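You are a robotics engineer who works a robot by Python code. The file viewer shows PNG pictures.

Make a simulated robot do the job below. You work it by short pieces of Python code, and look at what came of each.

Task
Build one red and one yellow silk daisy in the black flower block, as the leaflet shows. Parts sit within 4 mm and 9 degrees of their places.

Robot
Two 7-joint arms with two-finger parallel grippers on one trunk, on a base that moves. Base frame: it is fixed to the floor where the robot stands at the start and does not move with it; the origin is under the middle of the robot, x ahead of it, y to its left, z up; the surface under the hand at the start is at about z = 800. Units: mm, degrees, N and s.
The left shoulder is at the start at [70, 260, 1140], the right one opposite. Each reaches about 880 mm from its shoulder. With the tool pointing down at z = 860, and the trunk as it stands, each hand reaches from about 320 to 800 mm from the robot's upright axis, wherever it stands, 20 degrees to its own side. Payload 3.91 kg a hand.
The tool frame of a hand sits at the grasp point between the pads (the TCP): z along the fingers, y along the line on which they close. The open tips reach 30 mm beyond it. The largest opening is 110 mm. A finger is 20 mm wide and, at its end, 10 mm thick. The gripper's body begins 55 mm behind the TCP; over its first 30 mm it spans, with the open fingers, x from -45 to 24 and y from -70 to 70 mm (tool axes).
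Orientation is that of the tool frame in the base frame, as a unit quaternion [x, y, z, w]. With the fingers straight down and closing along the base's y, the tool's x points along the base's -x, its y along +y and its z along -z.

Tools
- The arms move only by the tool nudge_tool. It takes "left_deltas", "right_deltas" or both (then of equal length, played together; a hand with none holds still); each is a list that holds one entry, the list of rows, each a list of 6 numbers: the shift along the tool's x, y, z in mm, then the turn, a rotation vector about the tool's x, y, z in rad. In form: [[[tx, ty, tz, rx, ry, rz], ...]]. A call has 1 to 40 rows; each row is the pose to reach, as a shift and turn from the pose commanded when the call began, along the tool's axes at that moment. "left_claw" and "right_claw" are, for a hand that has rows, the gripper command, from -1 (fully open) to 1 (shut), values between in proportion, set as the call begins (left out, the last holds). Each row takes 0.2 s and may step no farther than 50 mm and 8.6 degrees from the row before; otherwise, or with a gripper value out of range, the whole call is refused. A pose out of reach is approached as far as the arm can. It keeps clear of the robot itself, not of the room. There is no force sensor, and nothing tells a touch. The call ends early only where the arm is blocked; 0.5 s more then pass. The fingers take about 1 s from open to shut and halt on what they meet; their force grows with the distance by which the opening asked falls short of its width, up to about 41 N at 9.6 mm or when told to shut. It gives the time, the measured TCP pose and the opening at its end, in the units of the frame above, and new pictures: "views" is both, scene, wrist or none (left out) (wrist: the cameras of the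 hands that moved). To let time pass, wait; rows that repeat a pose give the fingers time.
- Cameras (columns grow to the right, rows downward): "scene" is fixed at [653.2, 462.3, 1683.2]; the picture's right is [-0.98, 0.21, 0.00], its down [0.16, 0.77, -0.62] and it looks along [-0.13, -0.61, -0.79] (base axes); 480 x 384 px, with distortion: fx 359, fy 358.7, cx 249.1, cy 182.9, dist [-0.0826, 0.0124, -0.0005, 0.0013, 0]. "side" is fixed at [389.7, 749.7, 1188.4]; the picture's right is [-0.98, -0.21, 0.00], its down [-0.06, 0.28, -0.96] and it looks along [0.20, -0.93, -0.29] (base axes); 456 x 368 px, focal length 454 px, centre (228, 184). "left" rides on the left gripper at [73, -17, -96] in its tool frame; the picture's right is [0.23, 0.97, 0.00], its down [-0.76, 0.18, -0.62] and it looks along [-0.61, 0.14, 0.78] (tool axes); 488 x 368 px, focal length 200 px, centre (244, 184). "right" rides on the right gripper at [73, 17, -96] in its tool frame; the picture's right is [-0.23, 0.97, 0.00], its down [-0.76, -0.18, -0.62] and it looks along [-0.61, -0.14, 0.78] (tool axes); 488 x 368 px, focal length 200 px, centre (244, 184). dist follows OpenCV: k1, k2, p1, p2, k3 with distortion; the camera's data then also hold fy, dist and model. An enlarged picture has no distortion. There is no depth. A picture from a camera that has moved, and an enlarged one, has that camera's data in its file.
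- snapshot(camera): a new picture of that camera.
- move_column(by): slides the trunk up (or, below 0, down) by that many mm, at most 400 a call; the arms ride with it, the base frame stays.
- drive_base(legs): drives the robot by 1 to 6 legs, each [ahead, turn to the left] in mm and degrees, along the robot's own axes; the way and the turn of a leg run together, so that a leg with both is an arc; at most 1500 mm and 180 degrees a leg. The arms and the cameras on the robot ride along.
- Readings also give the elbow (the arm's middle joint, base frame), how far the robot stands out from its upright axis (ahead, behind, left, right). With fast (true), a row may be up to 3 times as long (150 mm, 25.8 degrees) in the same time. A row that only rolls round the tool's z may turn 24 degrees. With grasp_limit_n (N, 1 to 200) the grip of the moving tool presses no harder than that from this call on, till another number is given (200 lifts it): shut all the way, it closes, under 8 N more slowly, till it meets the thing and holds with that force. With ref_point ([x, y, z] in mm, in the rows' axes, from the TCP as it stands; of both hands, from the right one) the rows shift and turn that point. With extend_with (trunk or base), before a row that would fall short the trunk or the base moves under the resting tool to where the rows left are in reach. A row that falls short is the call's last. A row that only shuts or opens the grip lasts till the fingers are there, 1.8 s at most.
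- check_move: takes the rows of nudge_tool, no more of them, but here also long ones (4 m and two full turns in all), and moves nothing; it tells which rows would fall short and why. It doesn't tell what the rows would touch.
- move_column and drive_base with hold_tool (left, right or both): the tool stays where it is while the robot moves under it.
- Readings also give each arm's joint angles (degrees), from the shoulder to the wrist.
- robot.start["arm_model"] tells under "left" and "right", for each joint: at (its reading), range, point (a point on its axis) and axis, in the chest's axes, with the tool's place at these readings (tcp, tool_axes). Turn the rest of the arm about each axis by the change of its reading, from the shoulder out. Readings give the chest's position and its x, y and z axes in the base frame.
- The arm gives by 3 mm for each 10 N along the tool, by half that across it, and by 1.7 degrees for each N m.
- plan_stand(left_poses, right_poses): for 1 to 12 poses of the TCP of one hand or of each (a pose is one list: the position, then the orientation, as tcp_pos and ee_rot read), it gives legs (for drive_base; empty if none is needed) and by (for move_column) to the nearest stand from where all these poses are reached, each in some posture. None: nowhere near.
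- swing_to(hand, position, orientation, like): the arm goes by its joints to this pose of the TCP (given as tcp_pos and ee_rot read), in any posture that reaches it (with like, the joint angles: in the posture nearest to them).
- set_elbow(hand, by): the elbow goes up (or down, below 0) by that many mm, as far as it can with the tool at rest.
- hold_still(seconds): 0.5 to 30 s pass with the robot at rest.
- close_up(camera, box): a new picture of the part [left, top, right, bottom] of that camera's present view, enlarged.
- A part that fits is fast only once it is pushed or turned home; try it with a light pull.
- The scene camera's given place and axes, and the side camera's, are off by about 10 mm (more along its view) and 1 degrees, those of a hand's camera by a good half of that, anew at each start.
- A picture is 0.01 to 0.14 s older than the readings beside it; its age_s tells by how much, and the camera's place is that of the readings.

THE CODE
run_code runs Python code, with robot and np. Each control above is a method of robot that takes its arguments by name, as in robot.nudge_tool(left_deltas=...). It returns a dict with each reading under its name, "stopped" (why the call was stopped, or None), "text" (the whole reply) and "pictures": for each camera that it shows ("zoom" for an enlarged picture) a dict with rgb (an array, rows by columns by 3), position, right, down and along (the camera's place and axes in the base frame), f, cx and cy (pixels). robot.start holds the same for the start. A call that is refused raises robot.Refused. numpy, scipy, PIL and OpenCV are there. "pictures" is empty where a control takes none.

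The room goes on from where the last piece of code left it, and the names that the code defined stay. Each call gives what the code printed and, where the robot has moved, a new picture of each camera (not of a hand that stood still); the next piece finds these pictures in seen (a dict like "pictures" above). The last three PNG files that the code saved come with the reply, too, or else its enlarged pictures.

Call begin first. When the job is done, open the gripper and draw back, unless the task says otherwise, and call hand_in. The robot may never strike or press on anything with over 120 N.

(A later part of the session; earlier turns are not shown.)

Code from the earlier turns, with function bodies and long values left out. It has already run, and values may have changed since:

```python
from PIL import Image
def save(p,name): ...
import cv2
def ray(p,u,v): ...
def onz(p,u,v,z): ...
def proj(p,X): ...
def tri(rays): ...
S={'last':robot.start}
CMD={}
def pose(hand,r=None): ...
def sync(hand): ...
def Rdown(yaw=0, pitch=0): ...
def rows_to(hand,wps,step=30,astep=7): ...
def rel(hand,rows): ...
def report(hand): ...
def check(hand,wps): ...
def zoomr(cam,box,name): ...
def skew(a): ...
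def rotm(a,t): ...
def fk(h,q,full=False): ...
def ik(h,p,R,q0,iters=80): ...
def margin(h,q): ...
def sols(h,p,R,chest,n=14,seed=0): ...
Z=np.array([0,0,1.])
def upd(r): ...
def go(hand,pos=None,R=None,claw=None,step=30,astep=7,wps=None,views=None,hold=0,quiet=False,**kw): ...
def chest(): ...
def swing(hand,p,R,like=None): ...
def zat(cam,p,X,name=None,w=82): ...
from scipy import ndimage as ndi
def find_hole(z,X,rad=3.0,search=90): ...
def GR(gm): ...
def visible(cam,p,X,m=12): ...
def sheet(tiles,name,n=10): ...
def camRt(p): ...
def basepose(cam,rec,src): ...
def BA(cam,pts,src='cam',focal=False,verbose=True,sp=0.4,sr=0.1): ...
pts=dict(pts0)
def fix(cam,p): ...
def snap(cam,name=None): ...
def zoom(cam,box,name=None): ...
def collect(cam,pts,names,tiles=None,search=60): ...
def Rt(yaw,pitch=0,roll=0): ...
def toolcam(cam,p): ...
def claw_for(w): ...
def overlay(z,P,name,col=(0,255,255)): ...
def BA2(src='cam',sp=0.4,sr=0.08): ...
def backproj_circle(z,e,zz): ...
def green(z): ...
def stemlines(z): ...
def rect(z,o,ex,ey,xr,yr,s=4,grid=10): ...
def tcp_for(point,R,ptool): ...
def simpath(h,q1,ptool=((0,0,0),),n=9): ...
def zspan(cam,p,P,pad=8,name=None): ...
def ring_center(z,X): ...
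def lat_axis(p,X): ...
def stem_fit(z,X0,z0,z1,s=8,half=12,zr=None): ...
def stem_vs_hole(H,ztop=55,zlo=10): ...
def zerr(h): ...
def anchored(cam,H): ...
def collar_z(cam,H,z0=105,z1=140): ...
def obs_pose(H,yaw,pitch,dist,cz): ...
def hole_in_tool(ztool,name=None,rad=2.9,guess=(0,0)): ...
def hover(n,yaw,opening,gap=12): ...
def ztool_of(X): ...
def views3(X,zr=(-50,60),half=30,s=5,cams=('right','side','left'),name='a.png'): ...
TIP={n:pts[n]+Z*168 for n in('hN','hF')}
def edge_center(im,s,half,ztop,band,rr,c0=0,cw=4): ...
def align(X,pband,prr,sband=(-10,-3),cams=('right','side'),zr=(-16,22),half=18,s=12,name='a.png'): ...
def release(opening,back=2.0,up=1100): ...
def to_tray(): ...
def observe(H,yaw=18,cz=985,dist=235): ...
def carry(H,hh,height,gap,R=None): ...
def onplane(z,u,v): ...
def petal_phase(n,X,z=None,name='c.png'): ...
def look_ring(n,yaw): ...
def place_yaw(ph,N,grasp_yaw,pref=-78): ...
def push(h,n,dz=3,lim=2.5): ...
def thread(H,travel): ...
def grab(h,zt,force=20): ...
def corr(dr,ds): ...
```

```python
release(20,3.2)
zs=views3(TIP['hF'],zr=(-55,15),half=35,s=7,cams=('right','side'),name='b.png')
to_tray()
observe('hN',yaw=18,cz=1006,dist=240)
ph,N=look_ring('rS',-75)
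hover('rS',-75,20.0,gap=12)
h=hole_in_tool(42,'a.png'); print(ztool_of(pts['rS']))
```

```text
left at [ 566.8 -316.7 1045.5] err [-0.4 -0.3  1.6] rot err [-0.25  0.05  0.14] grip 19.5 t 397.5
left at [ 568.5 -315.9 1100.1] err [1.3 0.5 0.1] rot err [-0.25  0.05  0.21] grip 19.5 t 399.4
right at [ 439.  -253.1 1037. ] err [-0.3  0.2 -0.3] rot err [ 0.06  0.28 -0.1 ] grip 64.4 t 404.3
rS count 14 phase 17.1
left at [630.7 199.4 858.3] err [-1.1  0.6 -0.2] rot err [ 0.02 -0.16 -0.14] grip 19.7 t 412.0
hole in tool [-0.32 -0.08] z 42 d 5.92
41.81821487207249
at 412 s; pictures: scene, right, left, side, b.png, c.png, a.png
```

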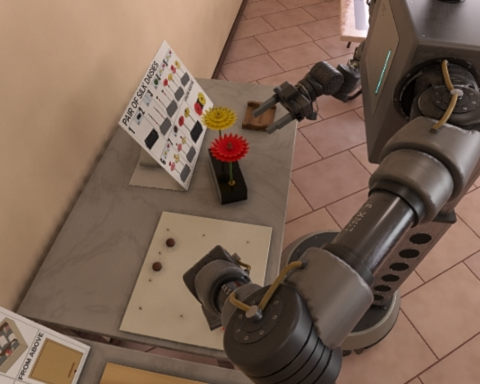

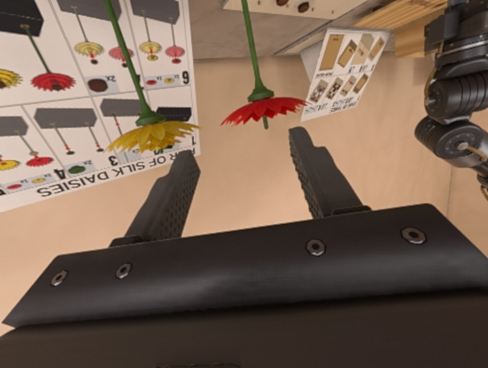

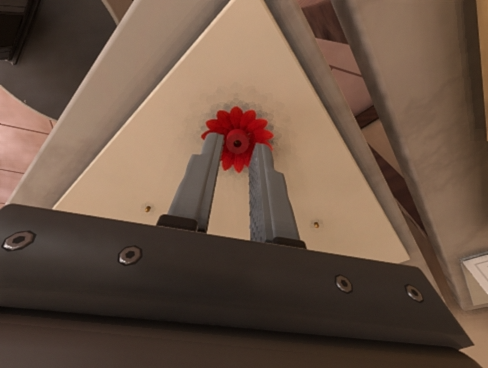

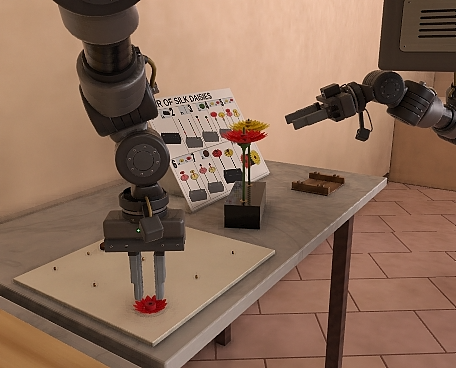

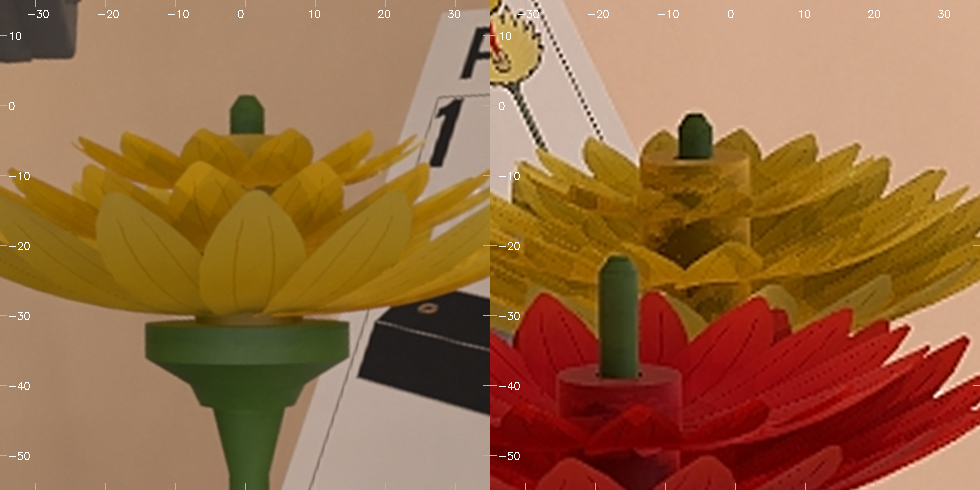

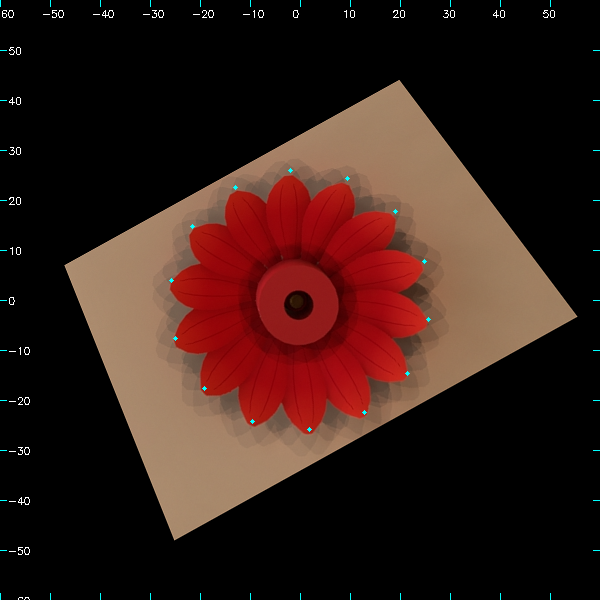

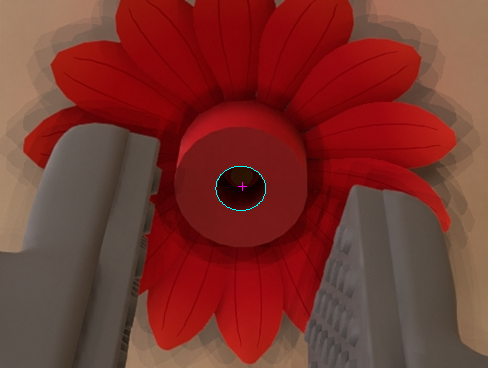

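```python
hh=grab(h*[0.6,1,1],26.7)
assert 13<S['last']['left_grip_width']<17
carry('hN',hh,9,4,Rdown(place_yaw(ph,N,-75)))
zs=views3(TIP['hN'],zr=(-15,20),half=16,s=14,cams=('right','side'))
```

```text
left at [631.  198.  844.3] err [-0.7 -0.6  1.1] rot err [ 0.04 -0.32 -0.14] grip 19.7 t 413.1
hole in tool [ 1.55 -0.41] z 26.7 d 5.76
left at [630.7 198.8 844.4] err [-1.   0.2  1.2] rot err [ 0.05  0.25 -0.05] grip 14.3 t 415.0
hole in tool [ 0.61 -0.15] z 26.7 d 5.87
left at [631.7 198.6 903.4] err [-0.   0.   0.2] rot err [ 0.05  0.25 -0.05] grip 14.3 t 417.2
place yaw -75.6
left at [ 560.4 -195.2 1062.3] err [ 0.1 -0.3 -0.1] rot err [0.07 0.09 0.01] grip 14.3 t 422.8
at 423 s; pictures: scene, left, side, b.png, a.png
```

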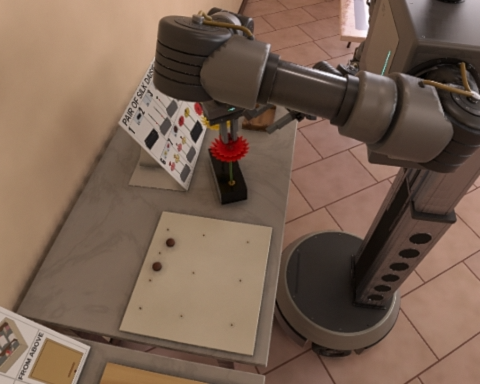

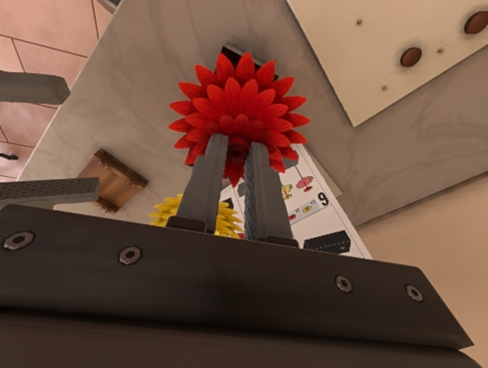

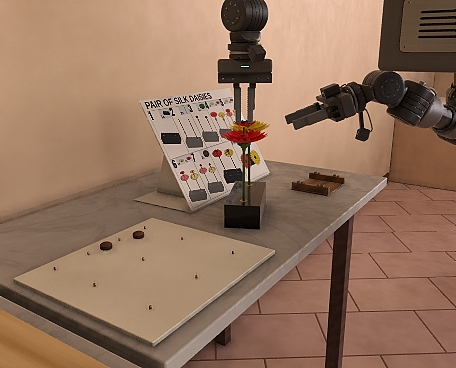

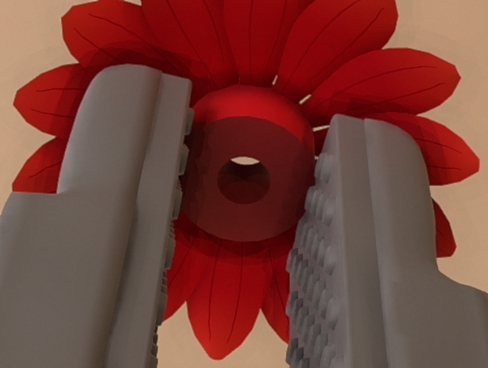

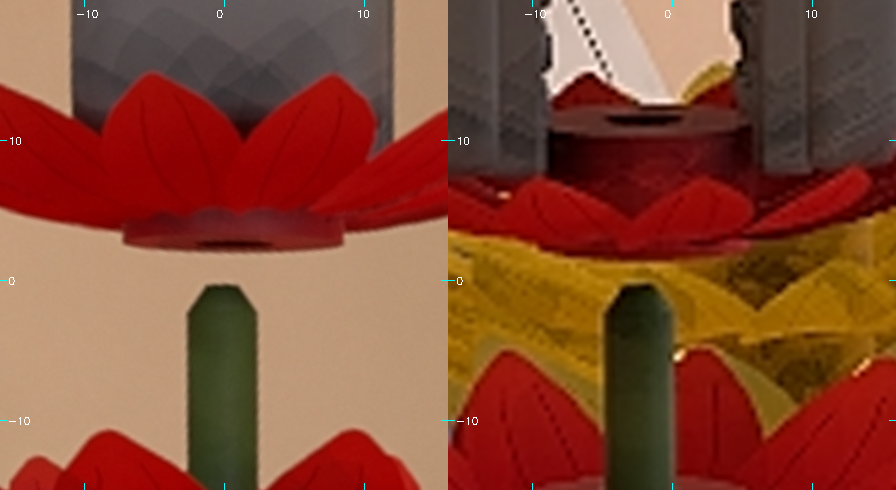

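```python
corr(0.7,0.3)
zs=thread('hN',18)
```

```text
[(1058.8, -0.6), (1056.5, 0.1), (1054.1, 0.7), (1049.9, -0.5)]
[(1049.0, -0.2), (1047.6, -0.4), (1047.1, 0.3), (1045.5, -0.1), (1044.6, 0.2), (1044.3, 1.1), (1044.1, 2.1)]
left at [ 560.  -193.8 1044.1] err [-0.5  0.3  2.1] rot err [-0.02  0.16  0.01] grip 14.3 t 429.0
at 429 s; pictures: scene, left, side, a.png
```

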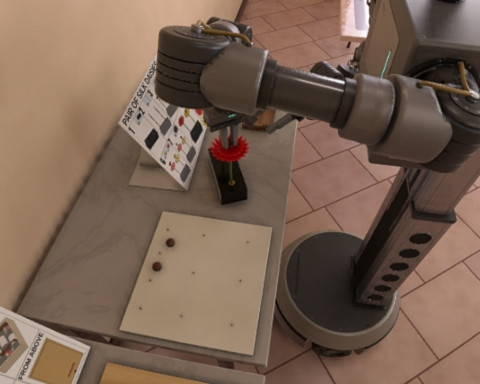

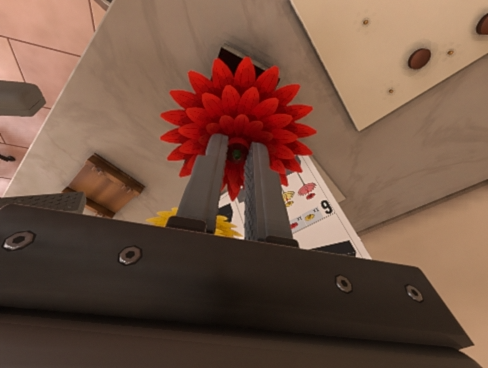

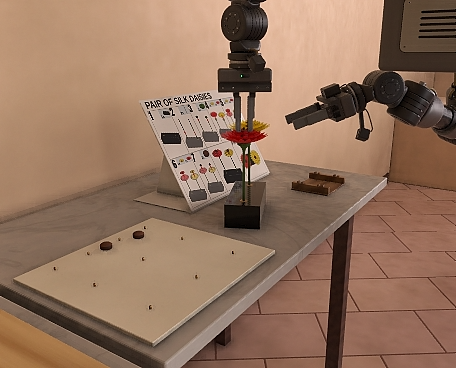

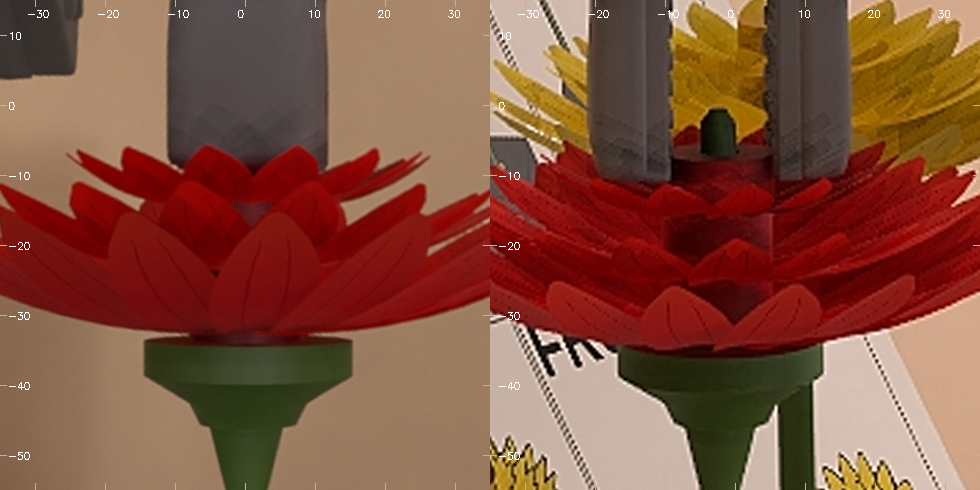

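```python
release(19,3.0)
zs=views3(TIP['hN'],zr=(-55,15),half=35,s=7,cams=('right','side'),name='b.png')
to_tray()
def cap_center(z,X):
    g=cv2.GaussianBlur(z['rgb'].astype(np.float32),(0,0),1); m=(g[...,1]/(g[...,0]+1)<0.66)&(g[...,1]<85)
    m=ndi.binary_fill_holes(ndi.binary_opening(m,iterations=2)); lab,n=ndi.label(m); c=proj(z,X); best=None
    for i in range(1,n+1):
        yy,xx=np.nonzero(lab==i)
        if len(yy)>3000:
            d=np.hypot(xx.mean()-c[0],yy.mean()-c[1])
            if best is None or d<best[0]: best=(d,i)
    k=max(cv2.findContours((lab==best[1]).astype(np.uint8),cv2.RETR_EXTERNAL,cv2.CHAIN_APPROX_NONE)[0],key=len); hull=cv2.convexHull(k); M=cv2.moments(hull)
    im=z['rgb'].copy(); cv2.polylines(im,[hull],True,(0,255,255),1)
    return onz(z,M['m10']/M['m00']+.5,M['m01']/M['m00']+.5,X[2]),im
go('left',[785,-45,930],Rdown(-75),claw=claw_for(100),hold=2)
p=snap('left'); ims=[]
for n in('b1','b2'):
    X=np.r_[pts[n][:2],813]; c,im=cap_center(zat('left',p,X),X); print(n,c.round(1)); pts[n]=np.r_[c[:2],817]; ims.append(im)
Image.fromarray(np.hstack(ims)).save('a.png')
```

```text
left at [ 560.6 -194.  1045.8] err [0.1 0.1 0.8] rot err [0.07 0.09 0.01] grip 18.9 t 431.1
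left at [ 560.7 -195.1 1100.7] err [ 0.2 -1.   0.7] rot err [-0.18  0.14 -0.08] grip 19.0 t 432.8
left at [784.4 -43.7 929.6] err [-0.6  1.3 -0.4] rot err [-0.07 -0.09 -0.14] grip 99.5 t 437.4
b1 [757.  -55.7 813. ]
b2 [797.8  10.  813. ]
at 437 s; pictures: scene, left, side, b.png, a.png
```

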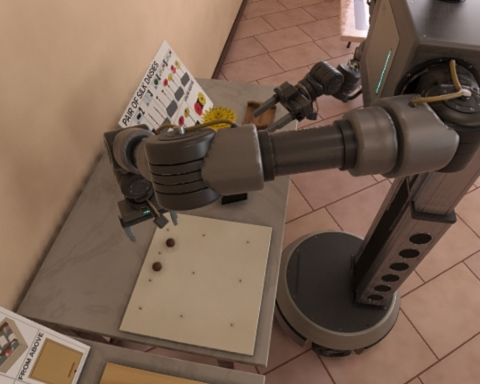

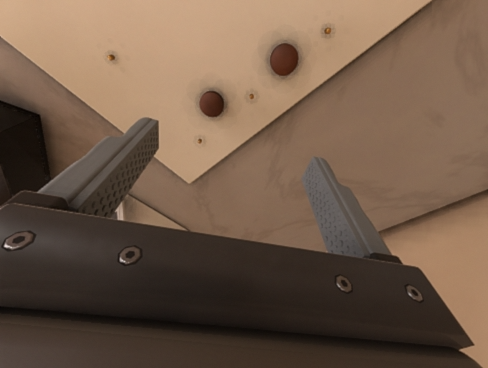

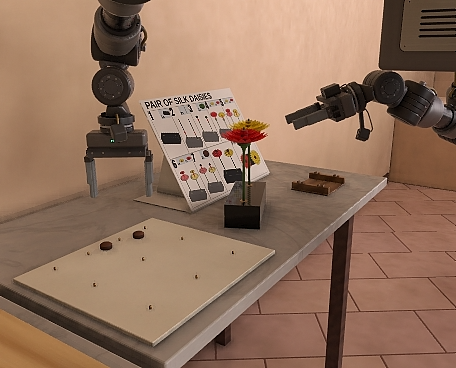

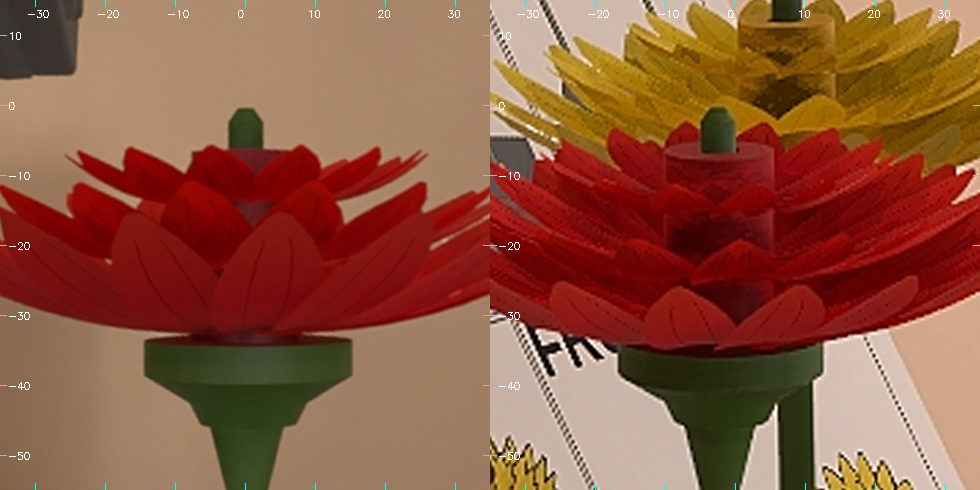

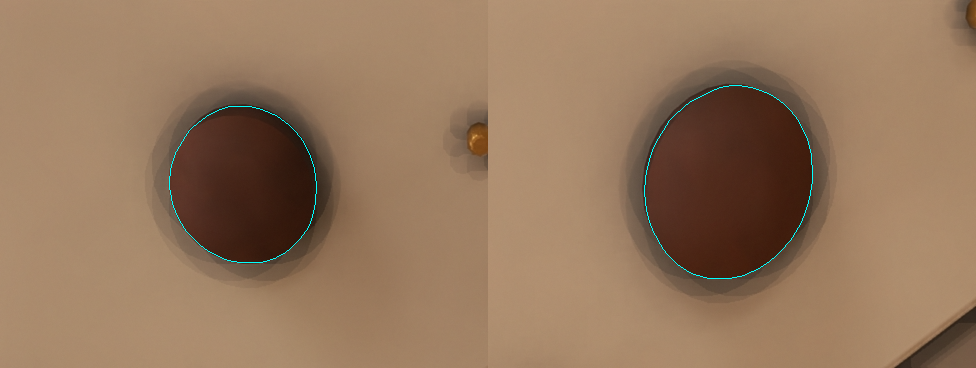

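```python
def cap_in_tool(zt,name=None):
    p=snap('left'); X=np.array([0,0,zt+4.]); z=toolcam('left',zat('left',toolcam('left',p),X)); c,im=cap_center(z,X)
    if name: Image.fromarray(im).save(name)
    print('cap in tool',c.round(2)); return np.r_[c[:2],zt]
def grab_cap(n):
    hover(n,-75,31,gap=12); h=cap_in_tool(42,'a.png'); assert np.hypot(*h[:2])<3
    p0,R=CMD['left']; go('left',p0+R.apply([h[0],h[1],42-24.5]),R,step=6,hold=2)
    h=cap_in_tool(24.5)
    go('left',claw=1,hold=6,grasp_limit_n=35)
    p0=CMD['left'][0]; go('left',p0+Z*12,step=4,quiet=True); go('left',p0+Z*60,step=20,hold=1)
    return cap_in_tool(24.5,'b.png')
hh=grab_cap('b1')
zoom('side',[105,185,181,246],'c.png')
```

```text
left at [757.6 -56.1 857.2] err [-0.5 -0.5 -0.4] rot err [-0.07 -0.09 -0.21] grip 30.3 t 442.5
cap in tool [ 1.15  0.79 46.  ]
left at [758.1 -53.4 840. ] err [-0.4  0.9 -0.1] rot err [-0.07 -0.09 -0.21] grip 30.3 t 443.8
cap in tool [ 0.4 -0.5 28.5]
left at [758.  -53.5 839.8] err [-0.5  0.8 -0.3] rot err [-0.07 -0.09 -0.21] grip 22.7 t 445.8
left at [758.  -53.4 900.8] err [-0.5  0.9  0.7] rot err [-0.07 -0.09 -0.14] grip 22.7 t 447.7
cap in tool [ 0.43 -0.03 28.5 ]
at 448 s; pictures: scene, left, side, a.png, b.png, c.png
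```

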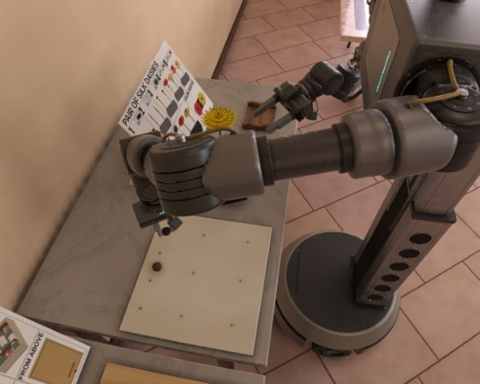

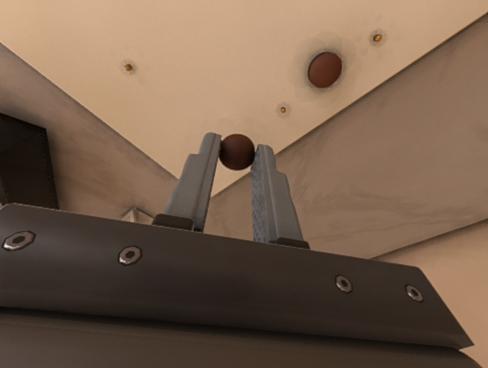

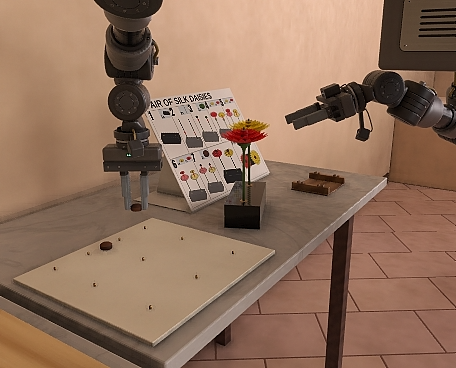

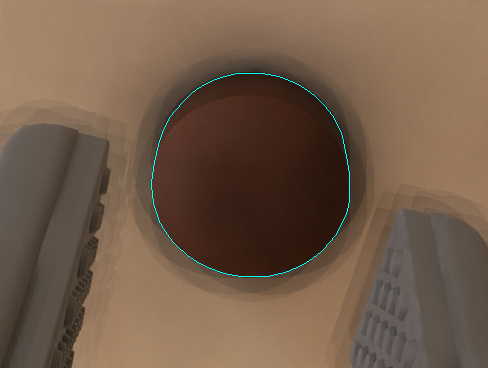

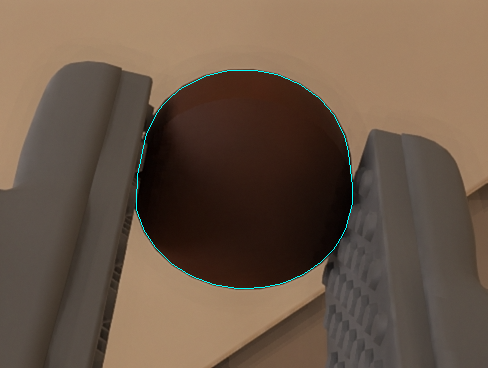

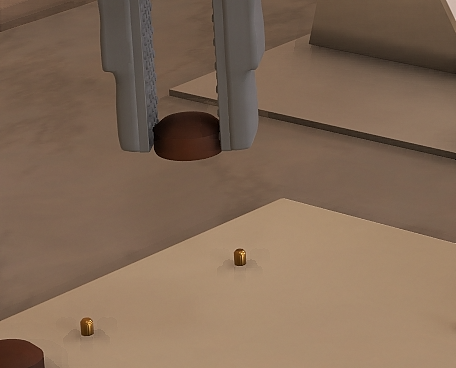

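```python
carry('hN',hh,8,5,Rdown(-76))
zs=views3(TIP['hN'],zr=(-12,20),half=17,s=14,cams=('right','side'))
```

```text
left at [ 559.1 -194.9 1060.5] err [-1.  -0.1  0.3] rot err [ 0.09 -0.07 -0.19] grip 22.7 t 453.3
at 453 s; pictures: scene, left, side, a.png
```

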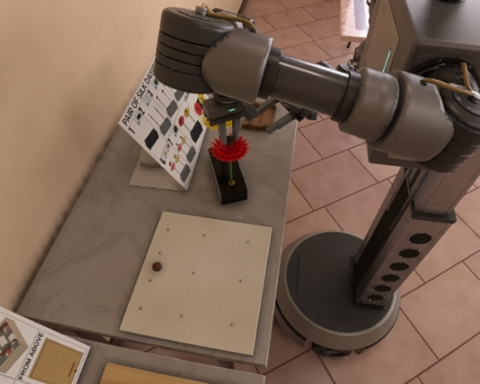

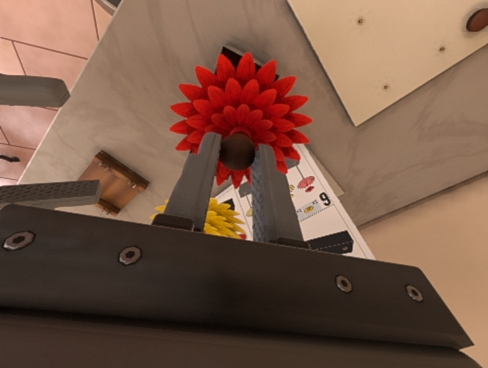

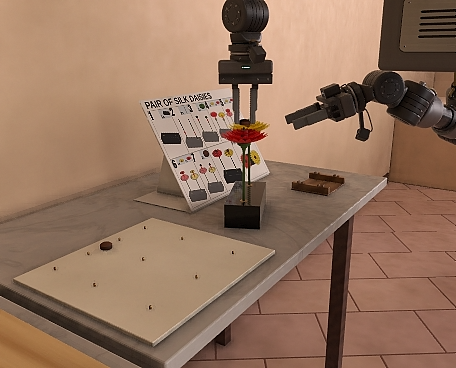

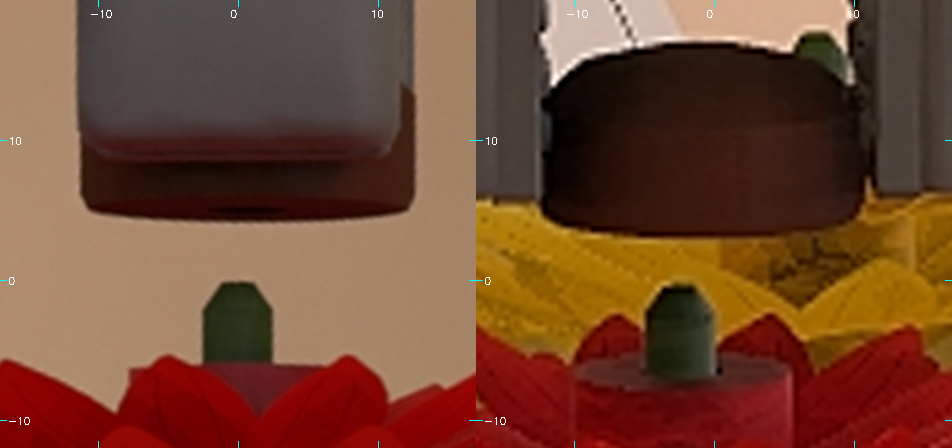

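```python
corr(0.7,1.3); go('left',CMD['left'][0]-Z*2.5,hold=2)
zs=views3(TIP['hN'],zr=(-12,20),half=17,s=14,cams=('right','side'))
```

```text
left at [ 561.2 -193.6 1057.2] err [-0.1  0.1 -0.5] rot err [ 0.09 -0.07 -0.19] grip 22.7 t 454.4
at 454 s; pictures: scene, side, a.png
```

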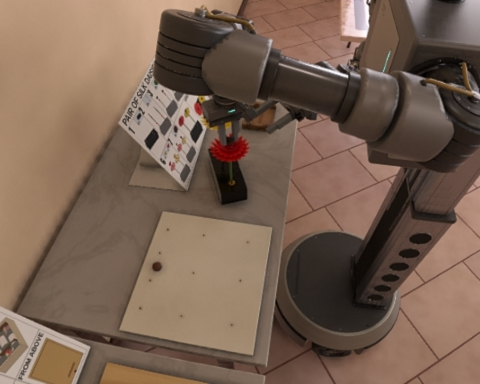

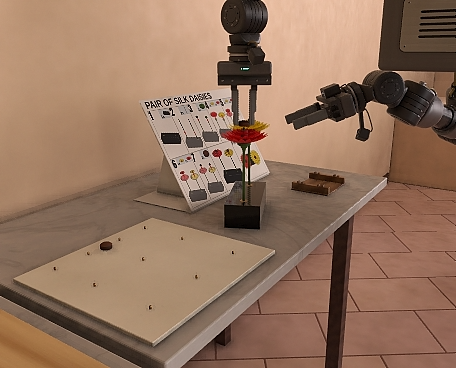

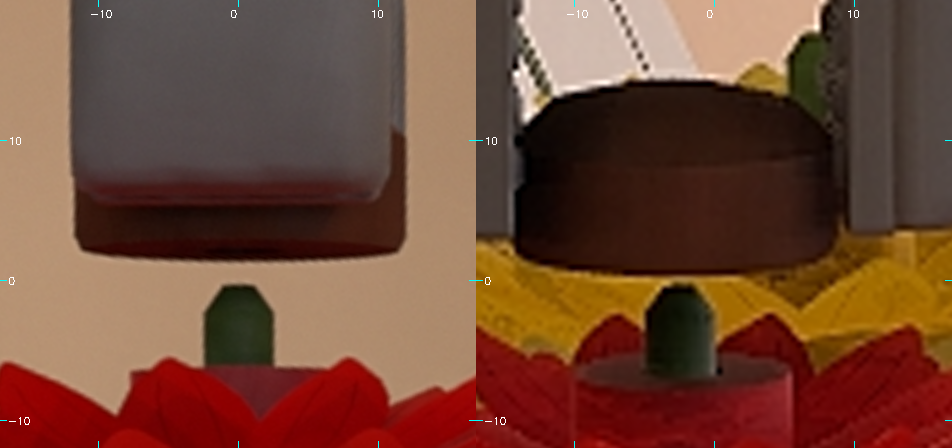

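```python
push('left',10,dz=1.2,lim=1.9); report('left')
zs=views3(TIP['hN'],zr=(-20,12),half=17,s=14,cams=('right','side'))
```

```text
[(1056.3, -0.2), (1054.9, -0.4), (1054.2, 0.1), (1052.0, -0.9), (1051.1, -0.6), (1050.7, 0.2), (1050.6, 1.3), (1049.7, 1.6), (1049.7, 2.8)]
left at [ 560.7 -194.9 1049.7] err [-0.6 -1.2  2.8] rot err [-0.09  0.07 -0.19] grip 22.7 t 459.4
at 459 s; pictures: scene, left, side, a.png
```

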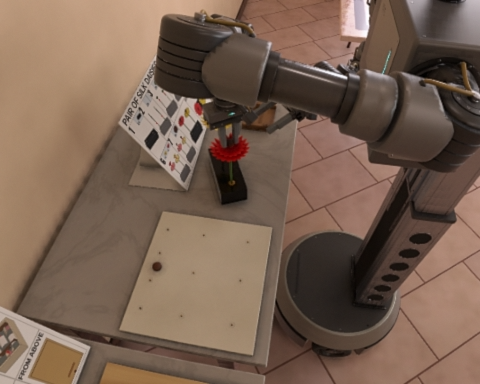

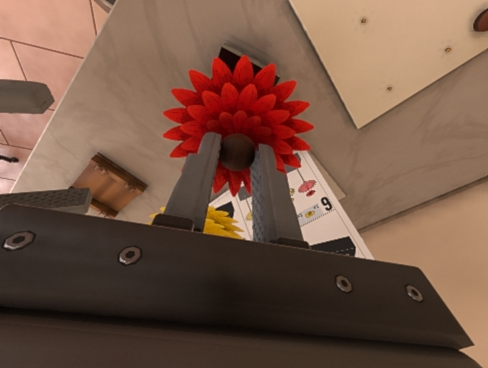

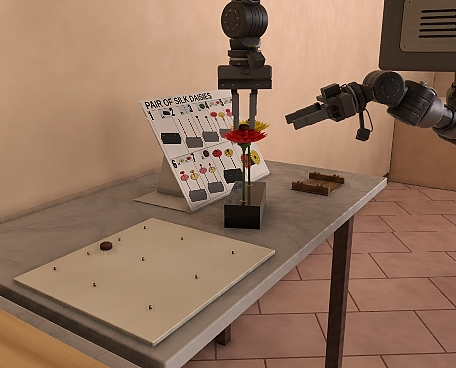

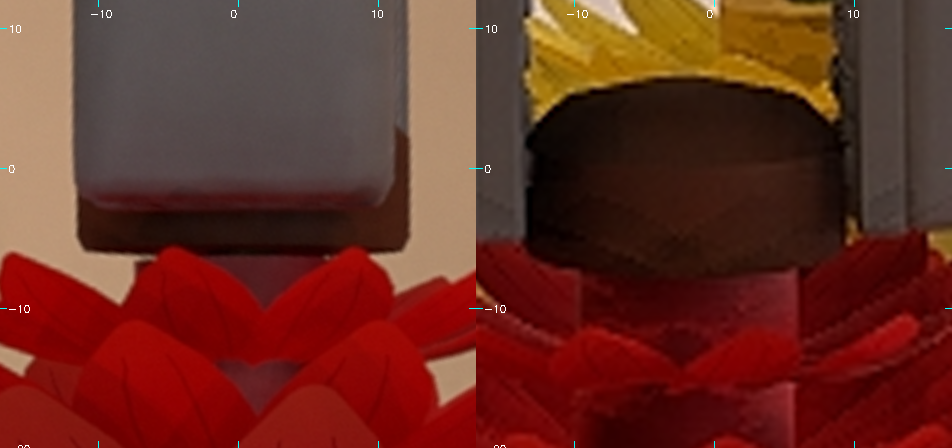

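```python
def look_r(H,zr=(-50,10),half=20,s=9):
    X=TIP[H]; p=snap('right'); ex=lat_axis(p,X); z=zspan('right',p,[X+Z*zr[0]+ex*half,X+Z*zr[1]-ex*half],pad=1); return rect(z,X,ex,Z,(-half,half),zr,s,5)
push('left',4,dz=1.2,lim=6.5); ims=[look_r('hN')]
zc=CMD['left'][0][2]+zerr('left'); print(zc)
p0=CMD['left'][0].copy(); go('left',[p0[0],p0[1],zc],step=3,hold=1); ims.append(look_r('hN'))
go('left',[p0[0],p0[1],zc+2.2],step=1,hold=2); ims.append(look_r('hN'))
Image.fromarray(np.hstack(ims)).save('a.png')
```

```text
[(1049.6, 3.9), (1049.5, 5.0), (1049.5, 6.2), (1049.4, 7.3)]
1049.4
left at [ 559.6 -193.7 1050.2] err [-1.7 -0.   0.8] rot err [-0.02  0.16 -0.19] grip 22.7 t 462.4
left at [ 560.5 -194.  1052.1] err [-0.8 -0.3  0.5] rot err [ 0.    0.   -0.19] grip 22.7 t 463.5
at 464 s; pictures: scene, side, a.png
```

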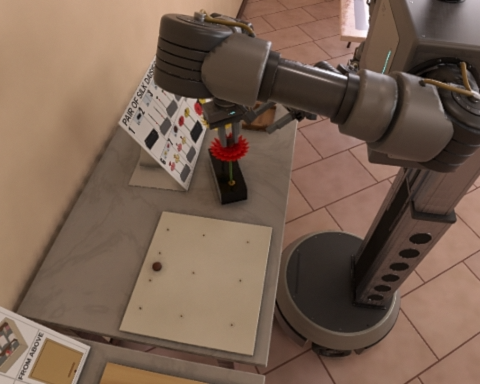

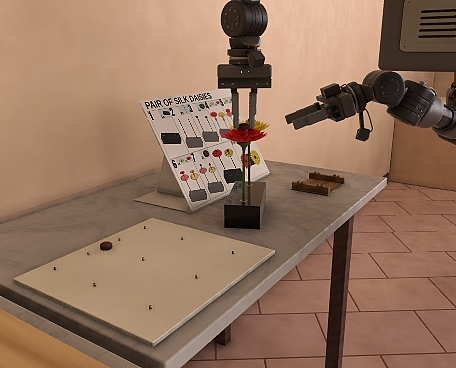

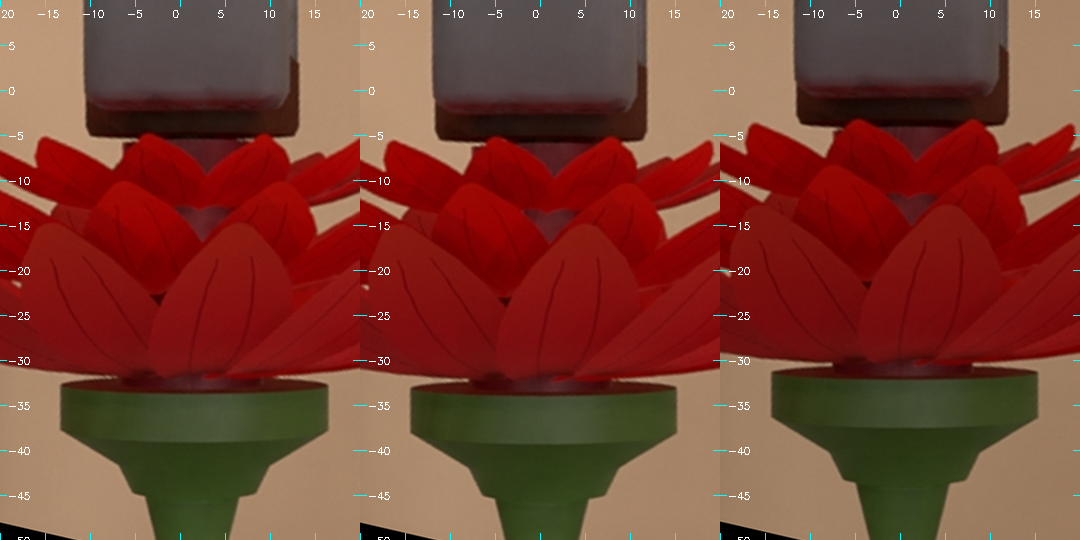

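```python
go('left',[p0[0]-0.5,p0[1]-0.5,zc-3],step=1.5,hold=1)
go('left',[p0[0]-0.5,p0[1]-0.5,zc-0.3],step=3,hold=1)
release(31,0)
zs=views3(TIP['hN'],zr=(-55,15),half=35,s=7,cams=('right','side'),name='c.png')
to_tray()
observe('hF',yaw=20,cz=1006,dist=240)
hh=grab_cap('b2')
```

```text
left at [ 560.6 -195.  1050. ] err [-0.2 -0.8  3.6] rot err [ 0.16  0.02 -0.19] grip 22.7 t 464.6
left at [ 561.2 -194.1 1050.2] err [0.4 0.1 1.1] rot err [ 0.07  0.09 -0.19] grip 22.7 t 465.1
left at [ 560.7 -194.5 1048.9] err [-0.1 -0.3 -0.2] rot err [ 0.07  0.09 -0.19] grip 30.8 t 467.2
left at [ 561.5 -193.9 1099.3] err [ 0.7  0.3 -0.7] rot err [ 0.07  0.09 -0.19] grip 30.8 t 468.9
right at [ 449.4 -381.1 1038. ] err [ 0.1 -0.4  0.7] rot err [ 0.06  0.18 -0.26] grip 64.4 t 473.0
left at [798.4   9.1 857.2] err [-0.5 -1.  -0.4] rot err [-0.09  0.07 -0.3 ] grip 30.8 t 476.6
cap in tool [ 1.49  0.31 46.  ]
left at [798.4  11.8 840.7] err [-0.5  0.2  0.6] rot err [-0.09  0.07 -0.3 ] grip 30.8 t 477.7
cap in tool [ 0.22 -0.05 28.5 ]
left at [798.   11.9 840.7] err [-0.9  0.3  0.6] rot err [-0.09  0.07 -0.3 ] grip 22.8 t 479.7
left at [798.   12.5 901. ] err [-0.9  0.9  0.9] rot err [-0.09  0.07 -0.3 ] grip 22.8 t 481.6
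cap in tool [ 4.10e-01 -1.00e-02  2.85e+01]
at 482 s; pictures: scene, right, left, side, c.png, a.png, b.png
```

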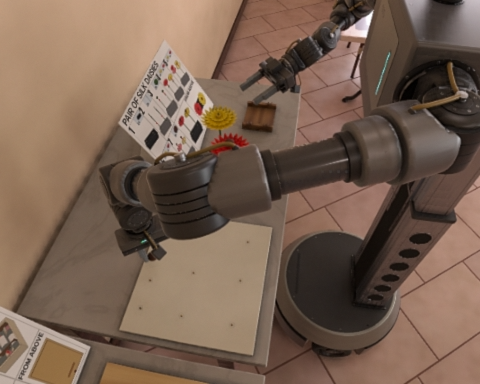

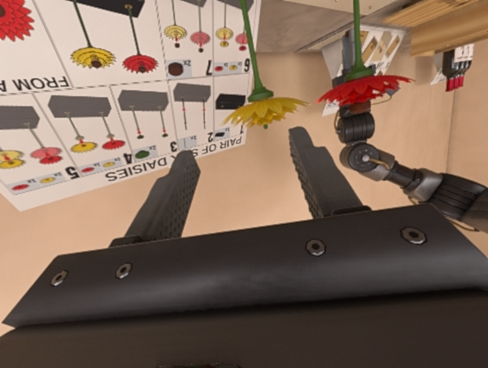

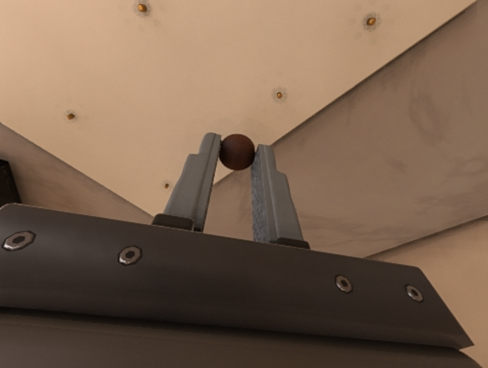

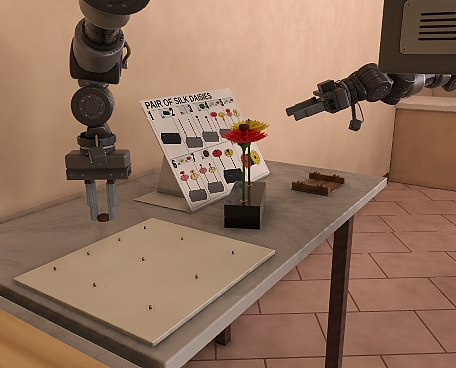

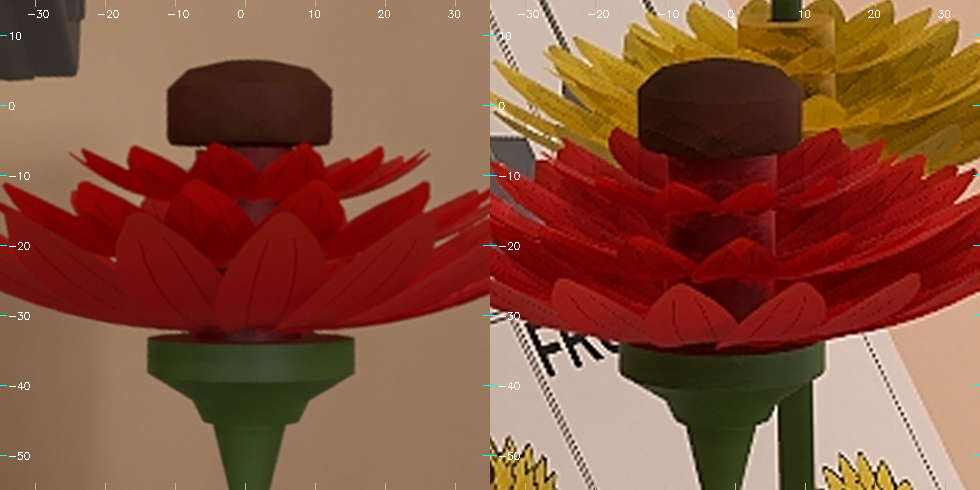

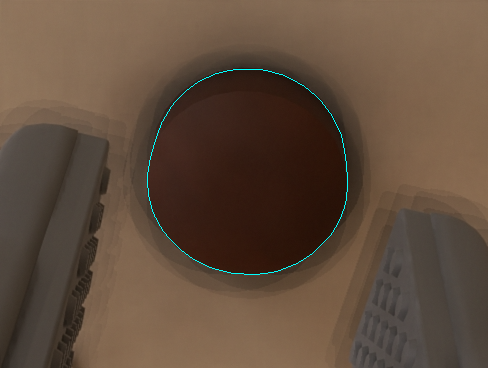

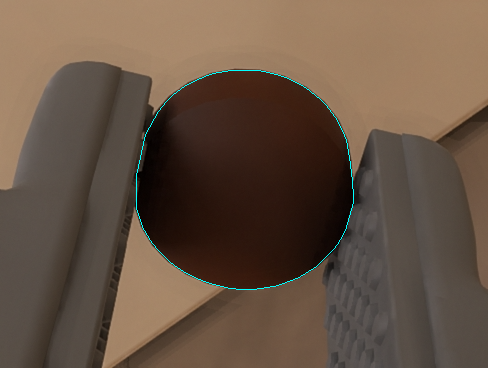

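```python
carry('hF',hh,8,7,Rdown(-76))
go('left',CMD['left'][0]+[3.0,1.0,-3.5],hold=2)
zs=views3(TIP['hF'],zr=(-12,20),half=19,s=13,cams=('right','side'))
```

```text
left at [ 567.6 -318.8 1062.2] err [-0.4 -0.8 -0.1] rot err [-0.16 -0.02 -0.03] grip 22.8 t 487.8
left at [ 569.7 -317.8 1058.3] err [-1.3 -0.8 -0.5] rot err [-0.09  0.07 -0.03] grip 22.8 t 488.5
at 489 s; pictures: scene, left, side, a.png
```

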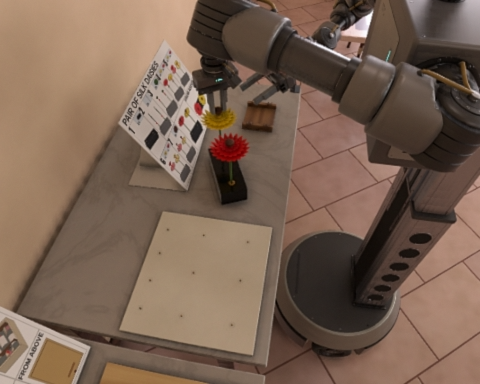

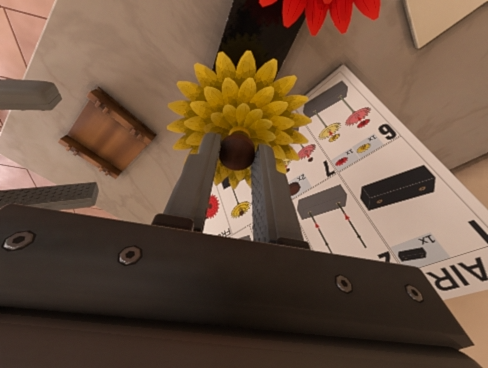

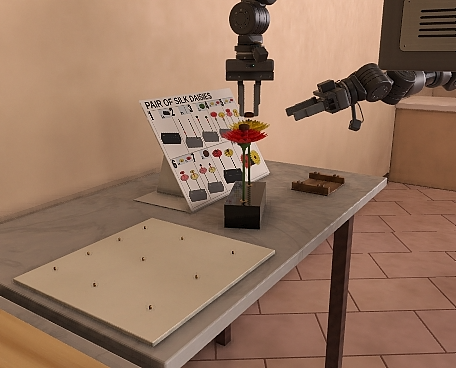

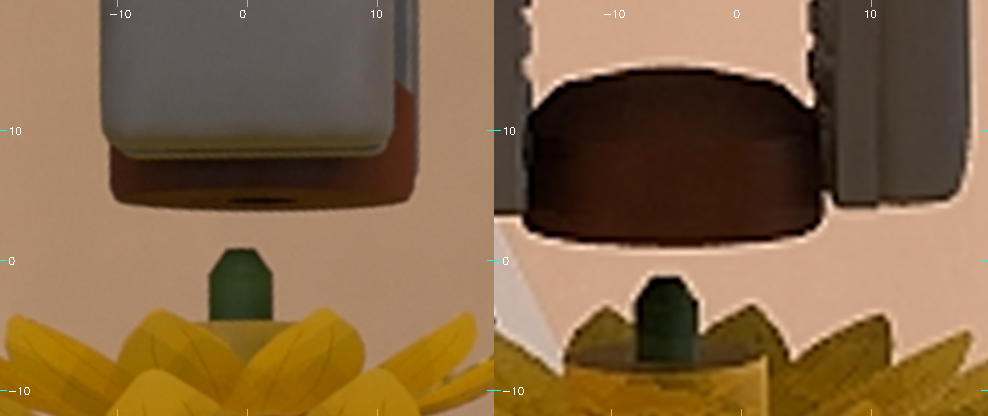

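```python
corr(1.45,0.35); go('left',CMD['left'][0]-Z*1.2,hold=2)
zs=views3(TIP['hF'],zr=(-12,20),half=19,s=13,cams=('right','side'))
```

```text
left at [ 569.5 -316.8 1058.5] err [-1.6 -1.3  0.9] rot err [-0.09  0.07 -0.03] grip 22.8 t 489.7
at 490 s; pictures: scene, side, a.png
```

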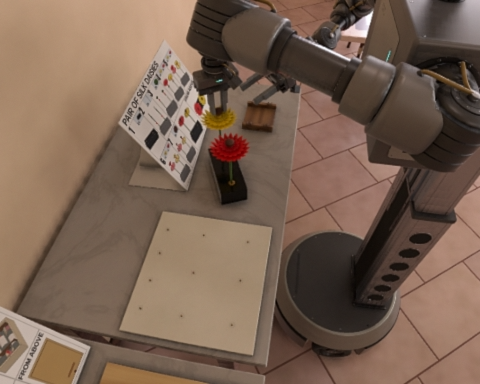

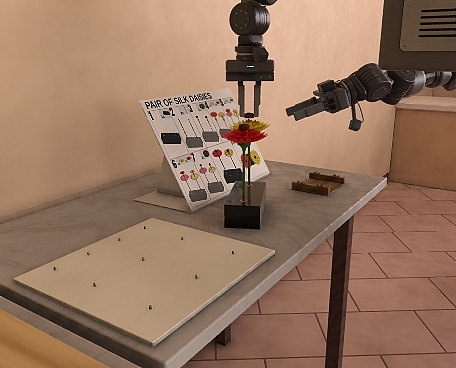

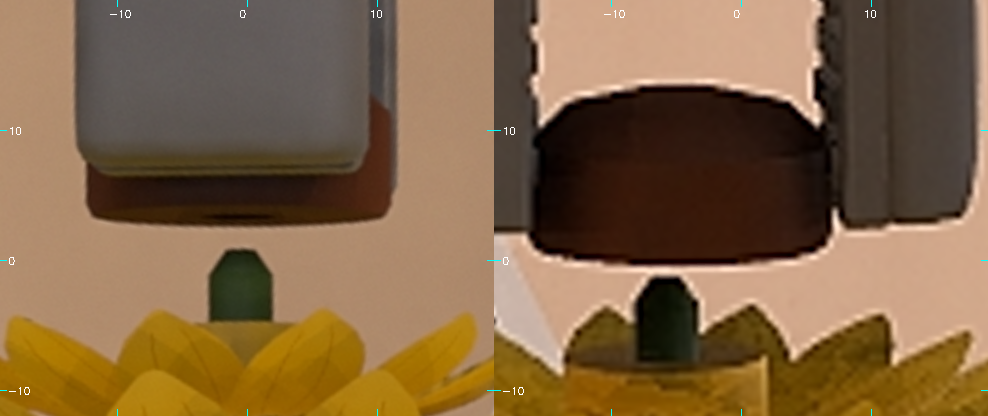

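```python
corr(0,0.7)
push('left',5,dz=1.2,lim=1.9); report('left')
zs=views3(TIP['hF'],zr=(-20,14),half=19,s=13,cams=('right','side'))
```

```text
[(1057.1, 0.7), (1056.0, 0.8), (1053.9, -0.1), (1053.9, 1.1), (1052.3, 0.7)]
left at [ 571.2 -315.6 1052.3] err [-0.5 -0.3  0.7] rot err [-0.09  0.07 -0.03] grip 22.8 t 492.7
at 493 s; pictures: scene, left, side, a.png
```

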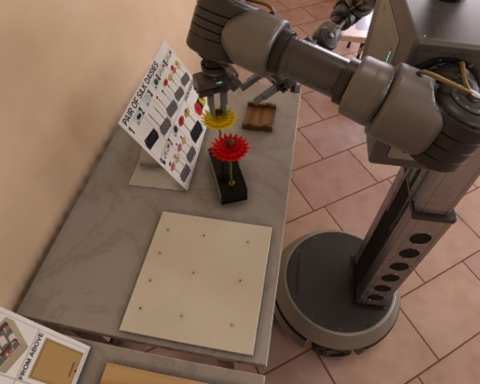

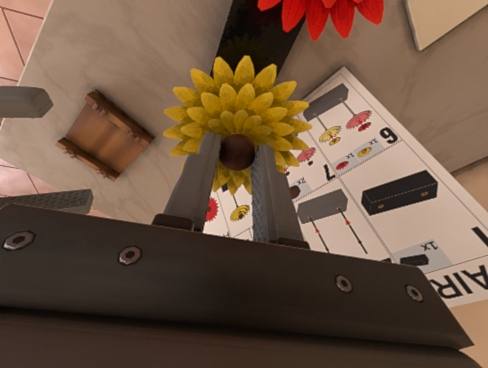

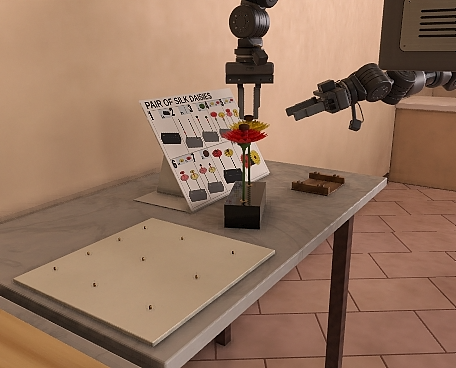

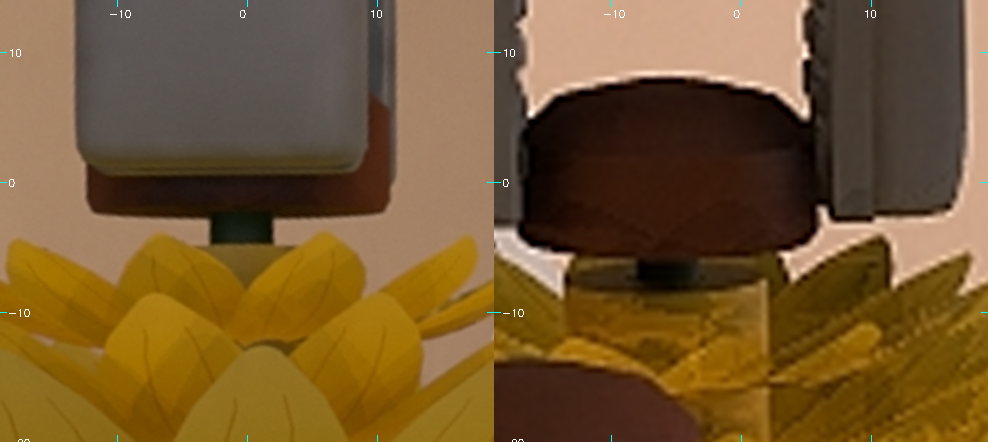

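```python
p0=CMD['left'][0].copy(); go('left',[568.6,-317.5,p0[2]-0.5],step=1.5,hold=1)
push('left',10,dz=1.2,lim=6.5); ims=[look_r('hF')]
zc=CMD['left'][0][2]+zerr('left'); print(zc)
p0=CMD['left'][0].copy(); go('left',[p0[0],p0[1],zc],step=3,hold=1); ims.append(look_r('hF'))
go('left',[p0[0],p0[1],zc+2.4],step=1,hold=2); ims.append(look_r('hF'))
Image.fromarray(np.hstack(ims)).save('a.png')
```

```text
left at [ 568.8 -317.5 1052.1] err [0.2 0.  1. ] rot err [-0.09  0.07 -0.03] grip 22.8 t 493.6
[(1050.6, 0.7), (1049.1, 0.4), (1048.9, 1.4), (1048.9, 2.6), (1048.8, 3.7), (1048.8, 4.9), (1048.7, 6.0), (1048.7, 7.2)]
1048.7
left at [ 567.2 -317.7 1049. ] err [-1.4 -0.2  0.3] rot err [-0.09  0.07 -0.19] grip 22.8 t 498.9
left at [ 568.  -317.3 1051.8] err [-0.6  0.2  0.7] rot err [ 0.07  0.09 -0.19] grip 22.8 t 500.0
at 500 s; pictures: scene, left, side, a.png
```

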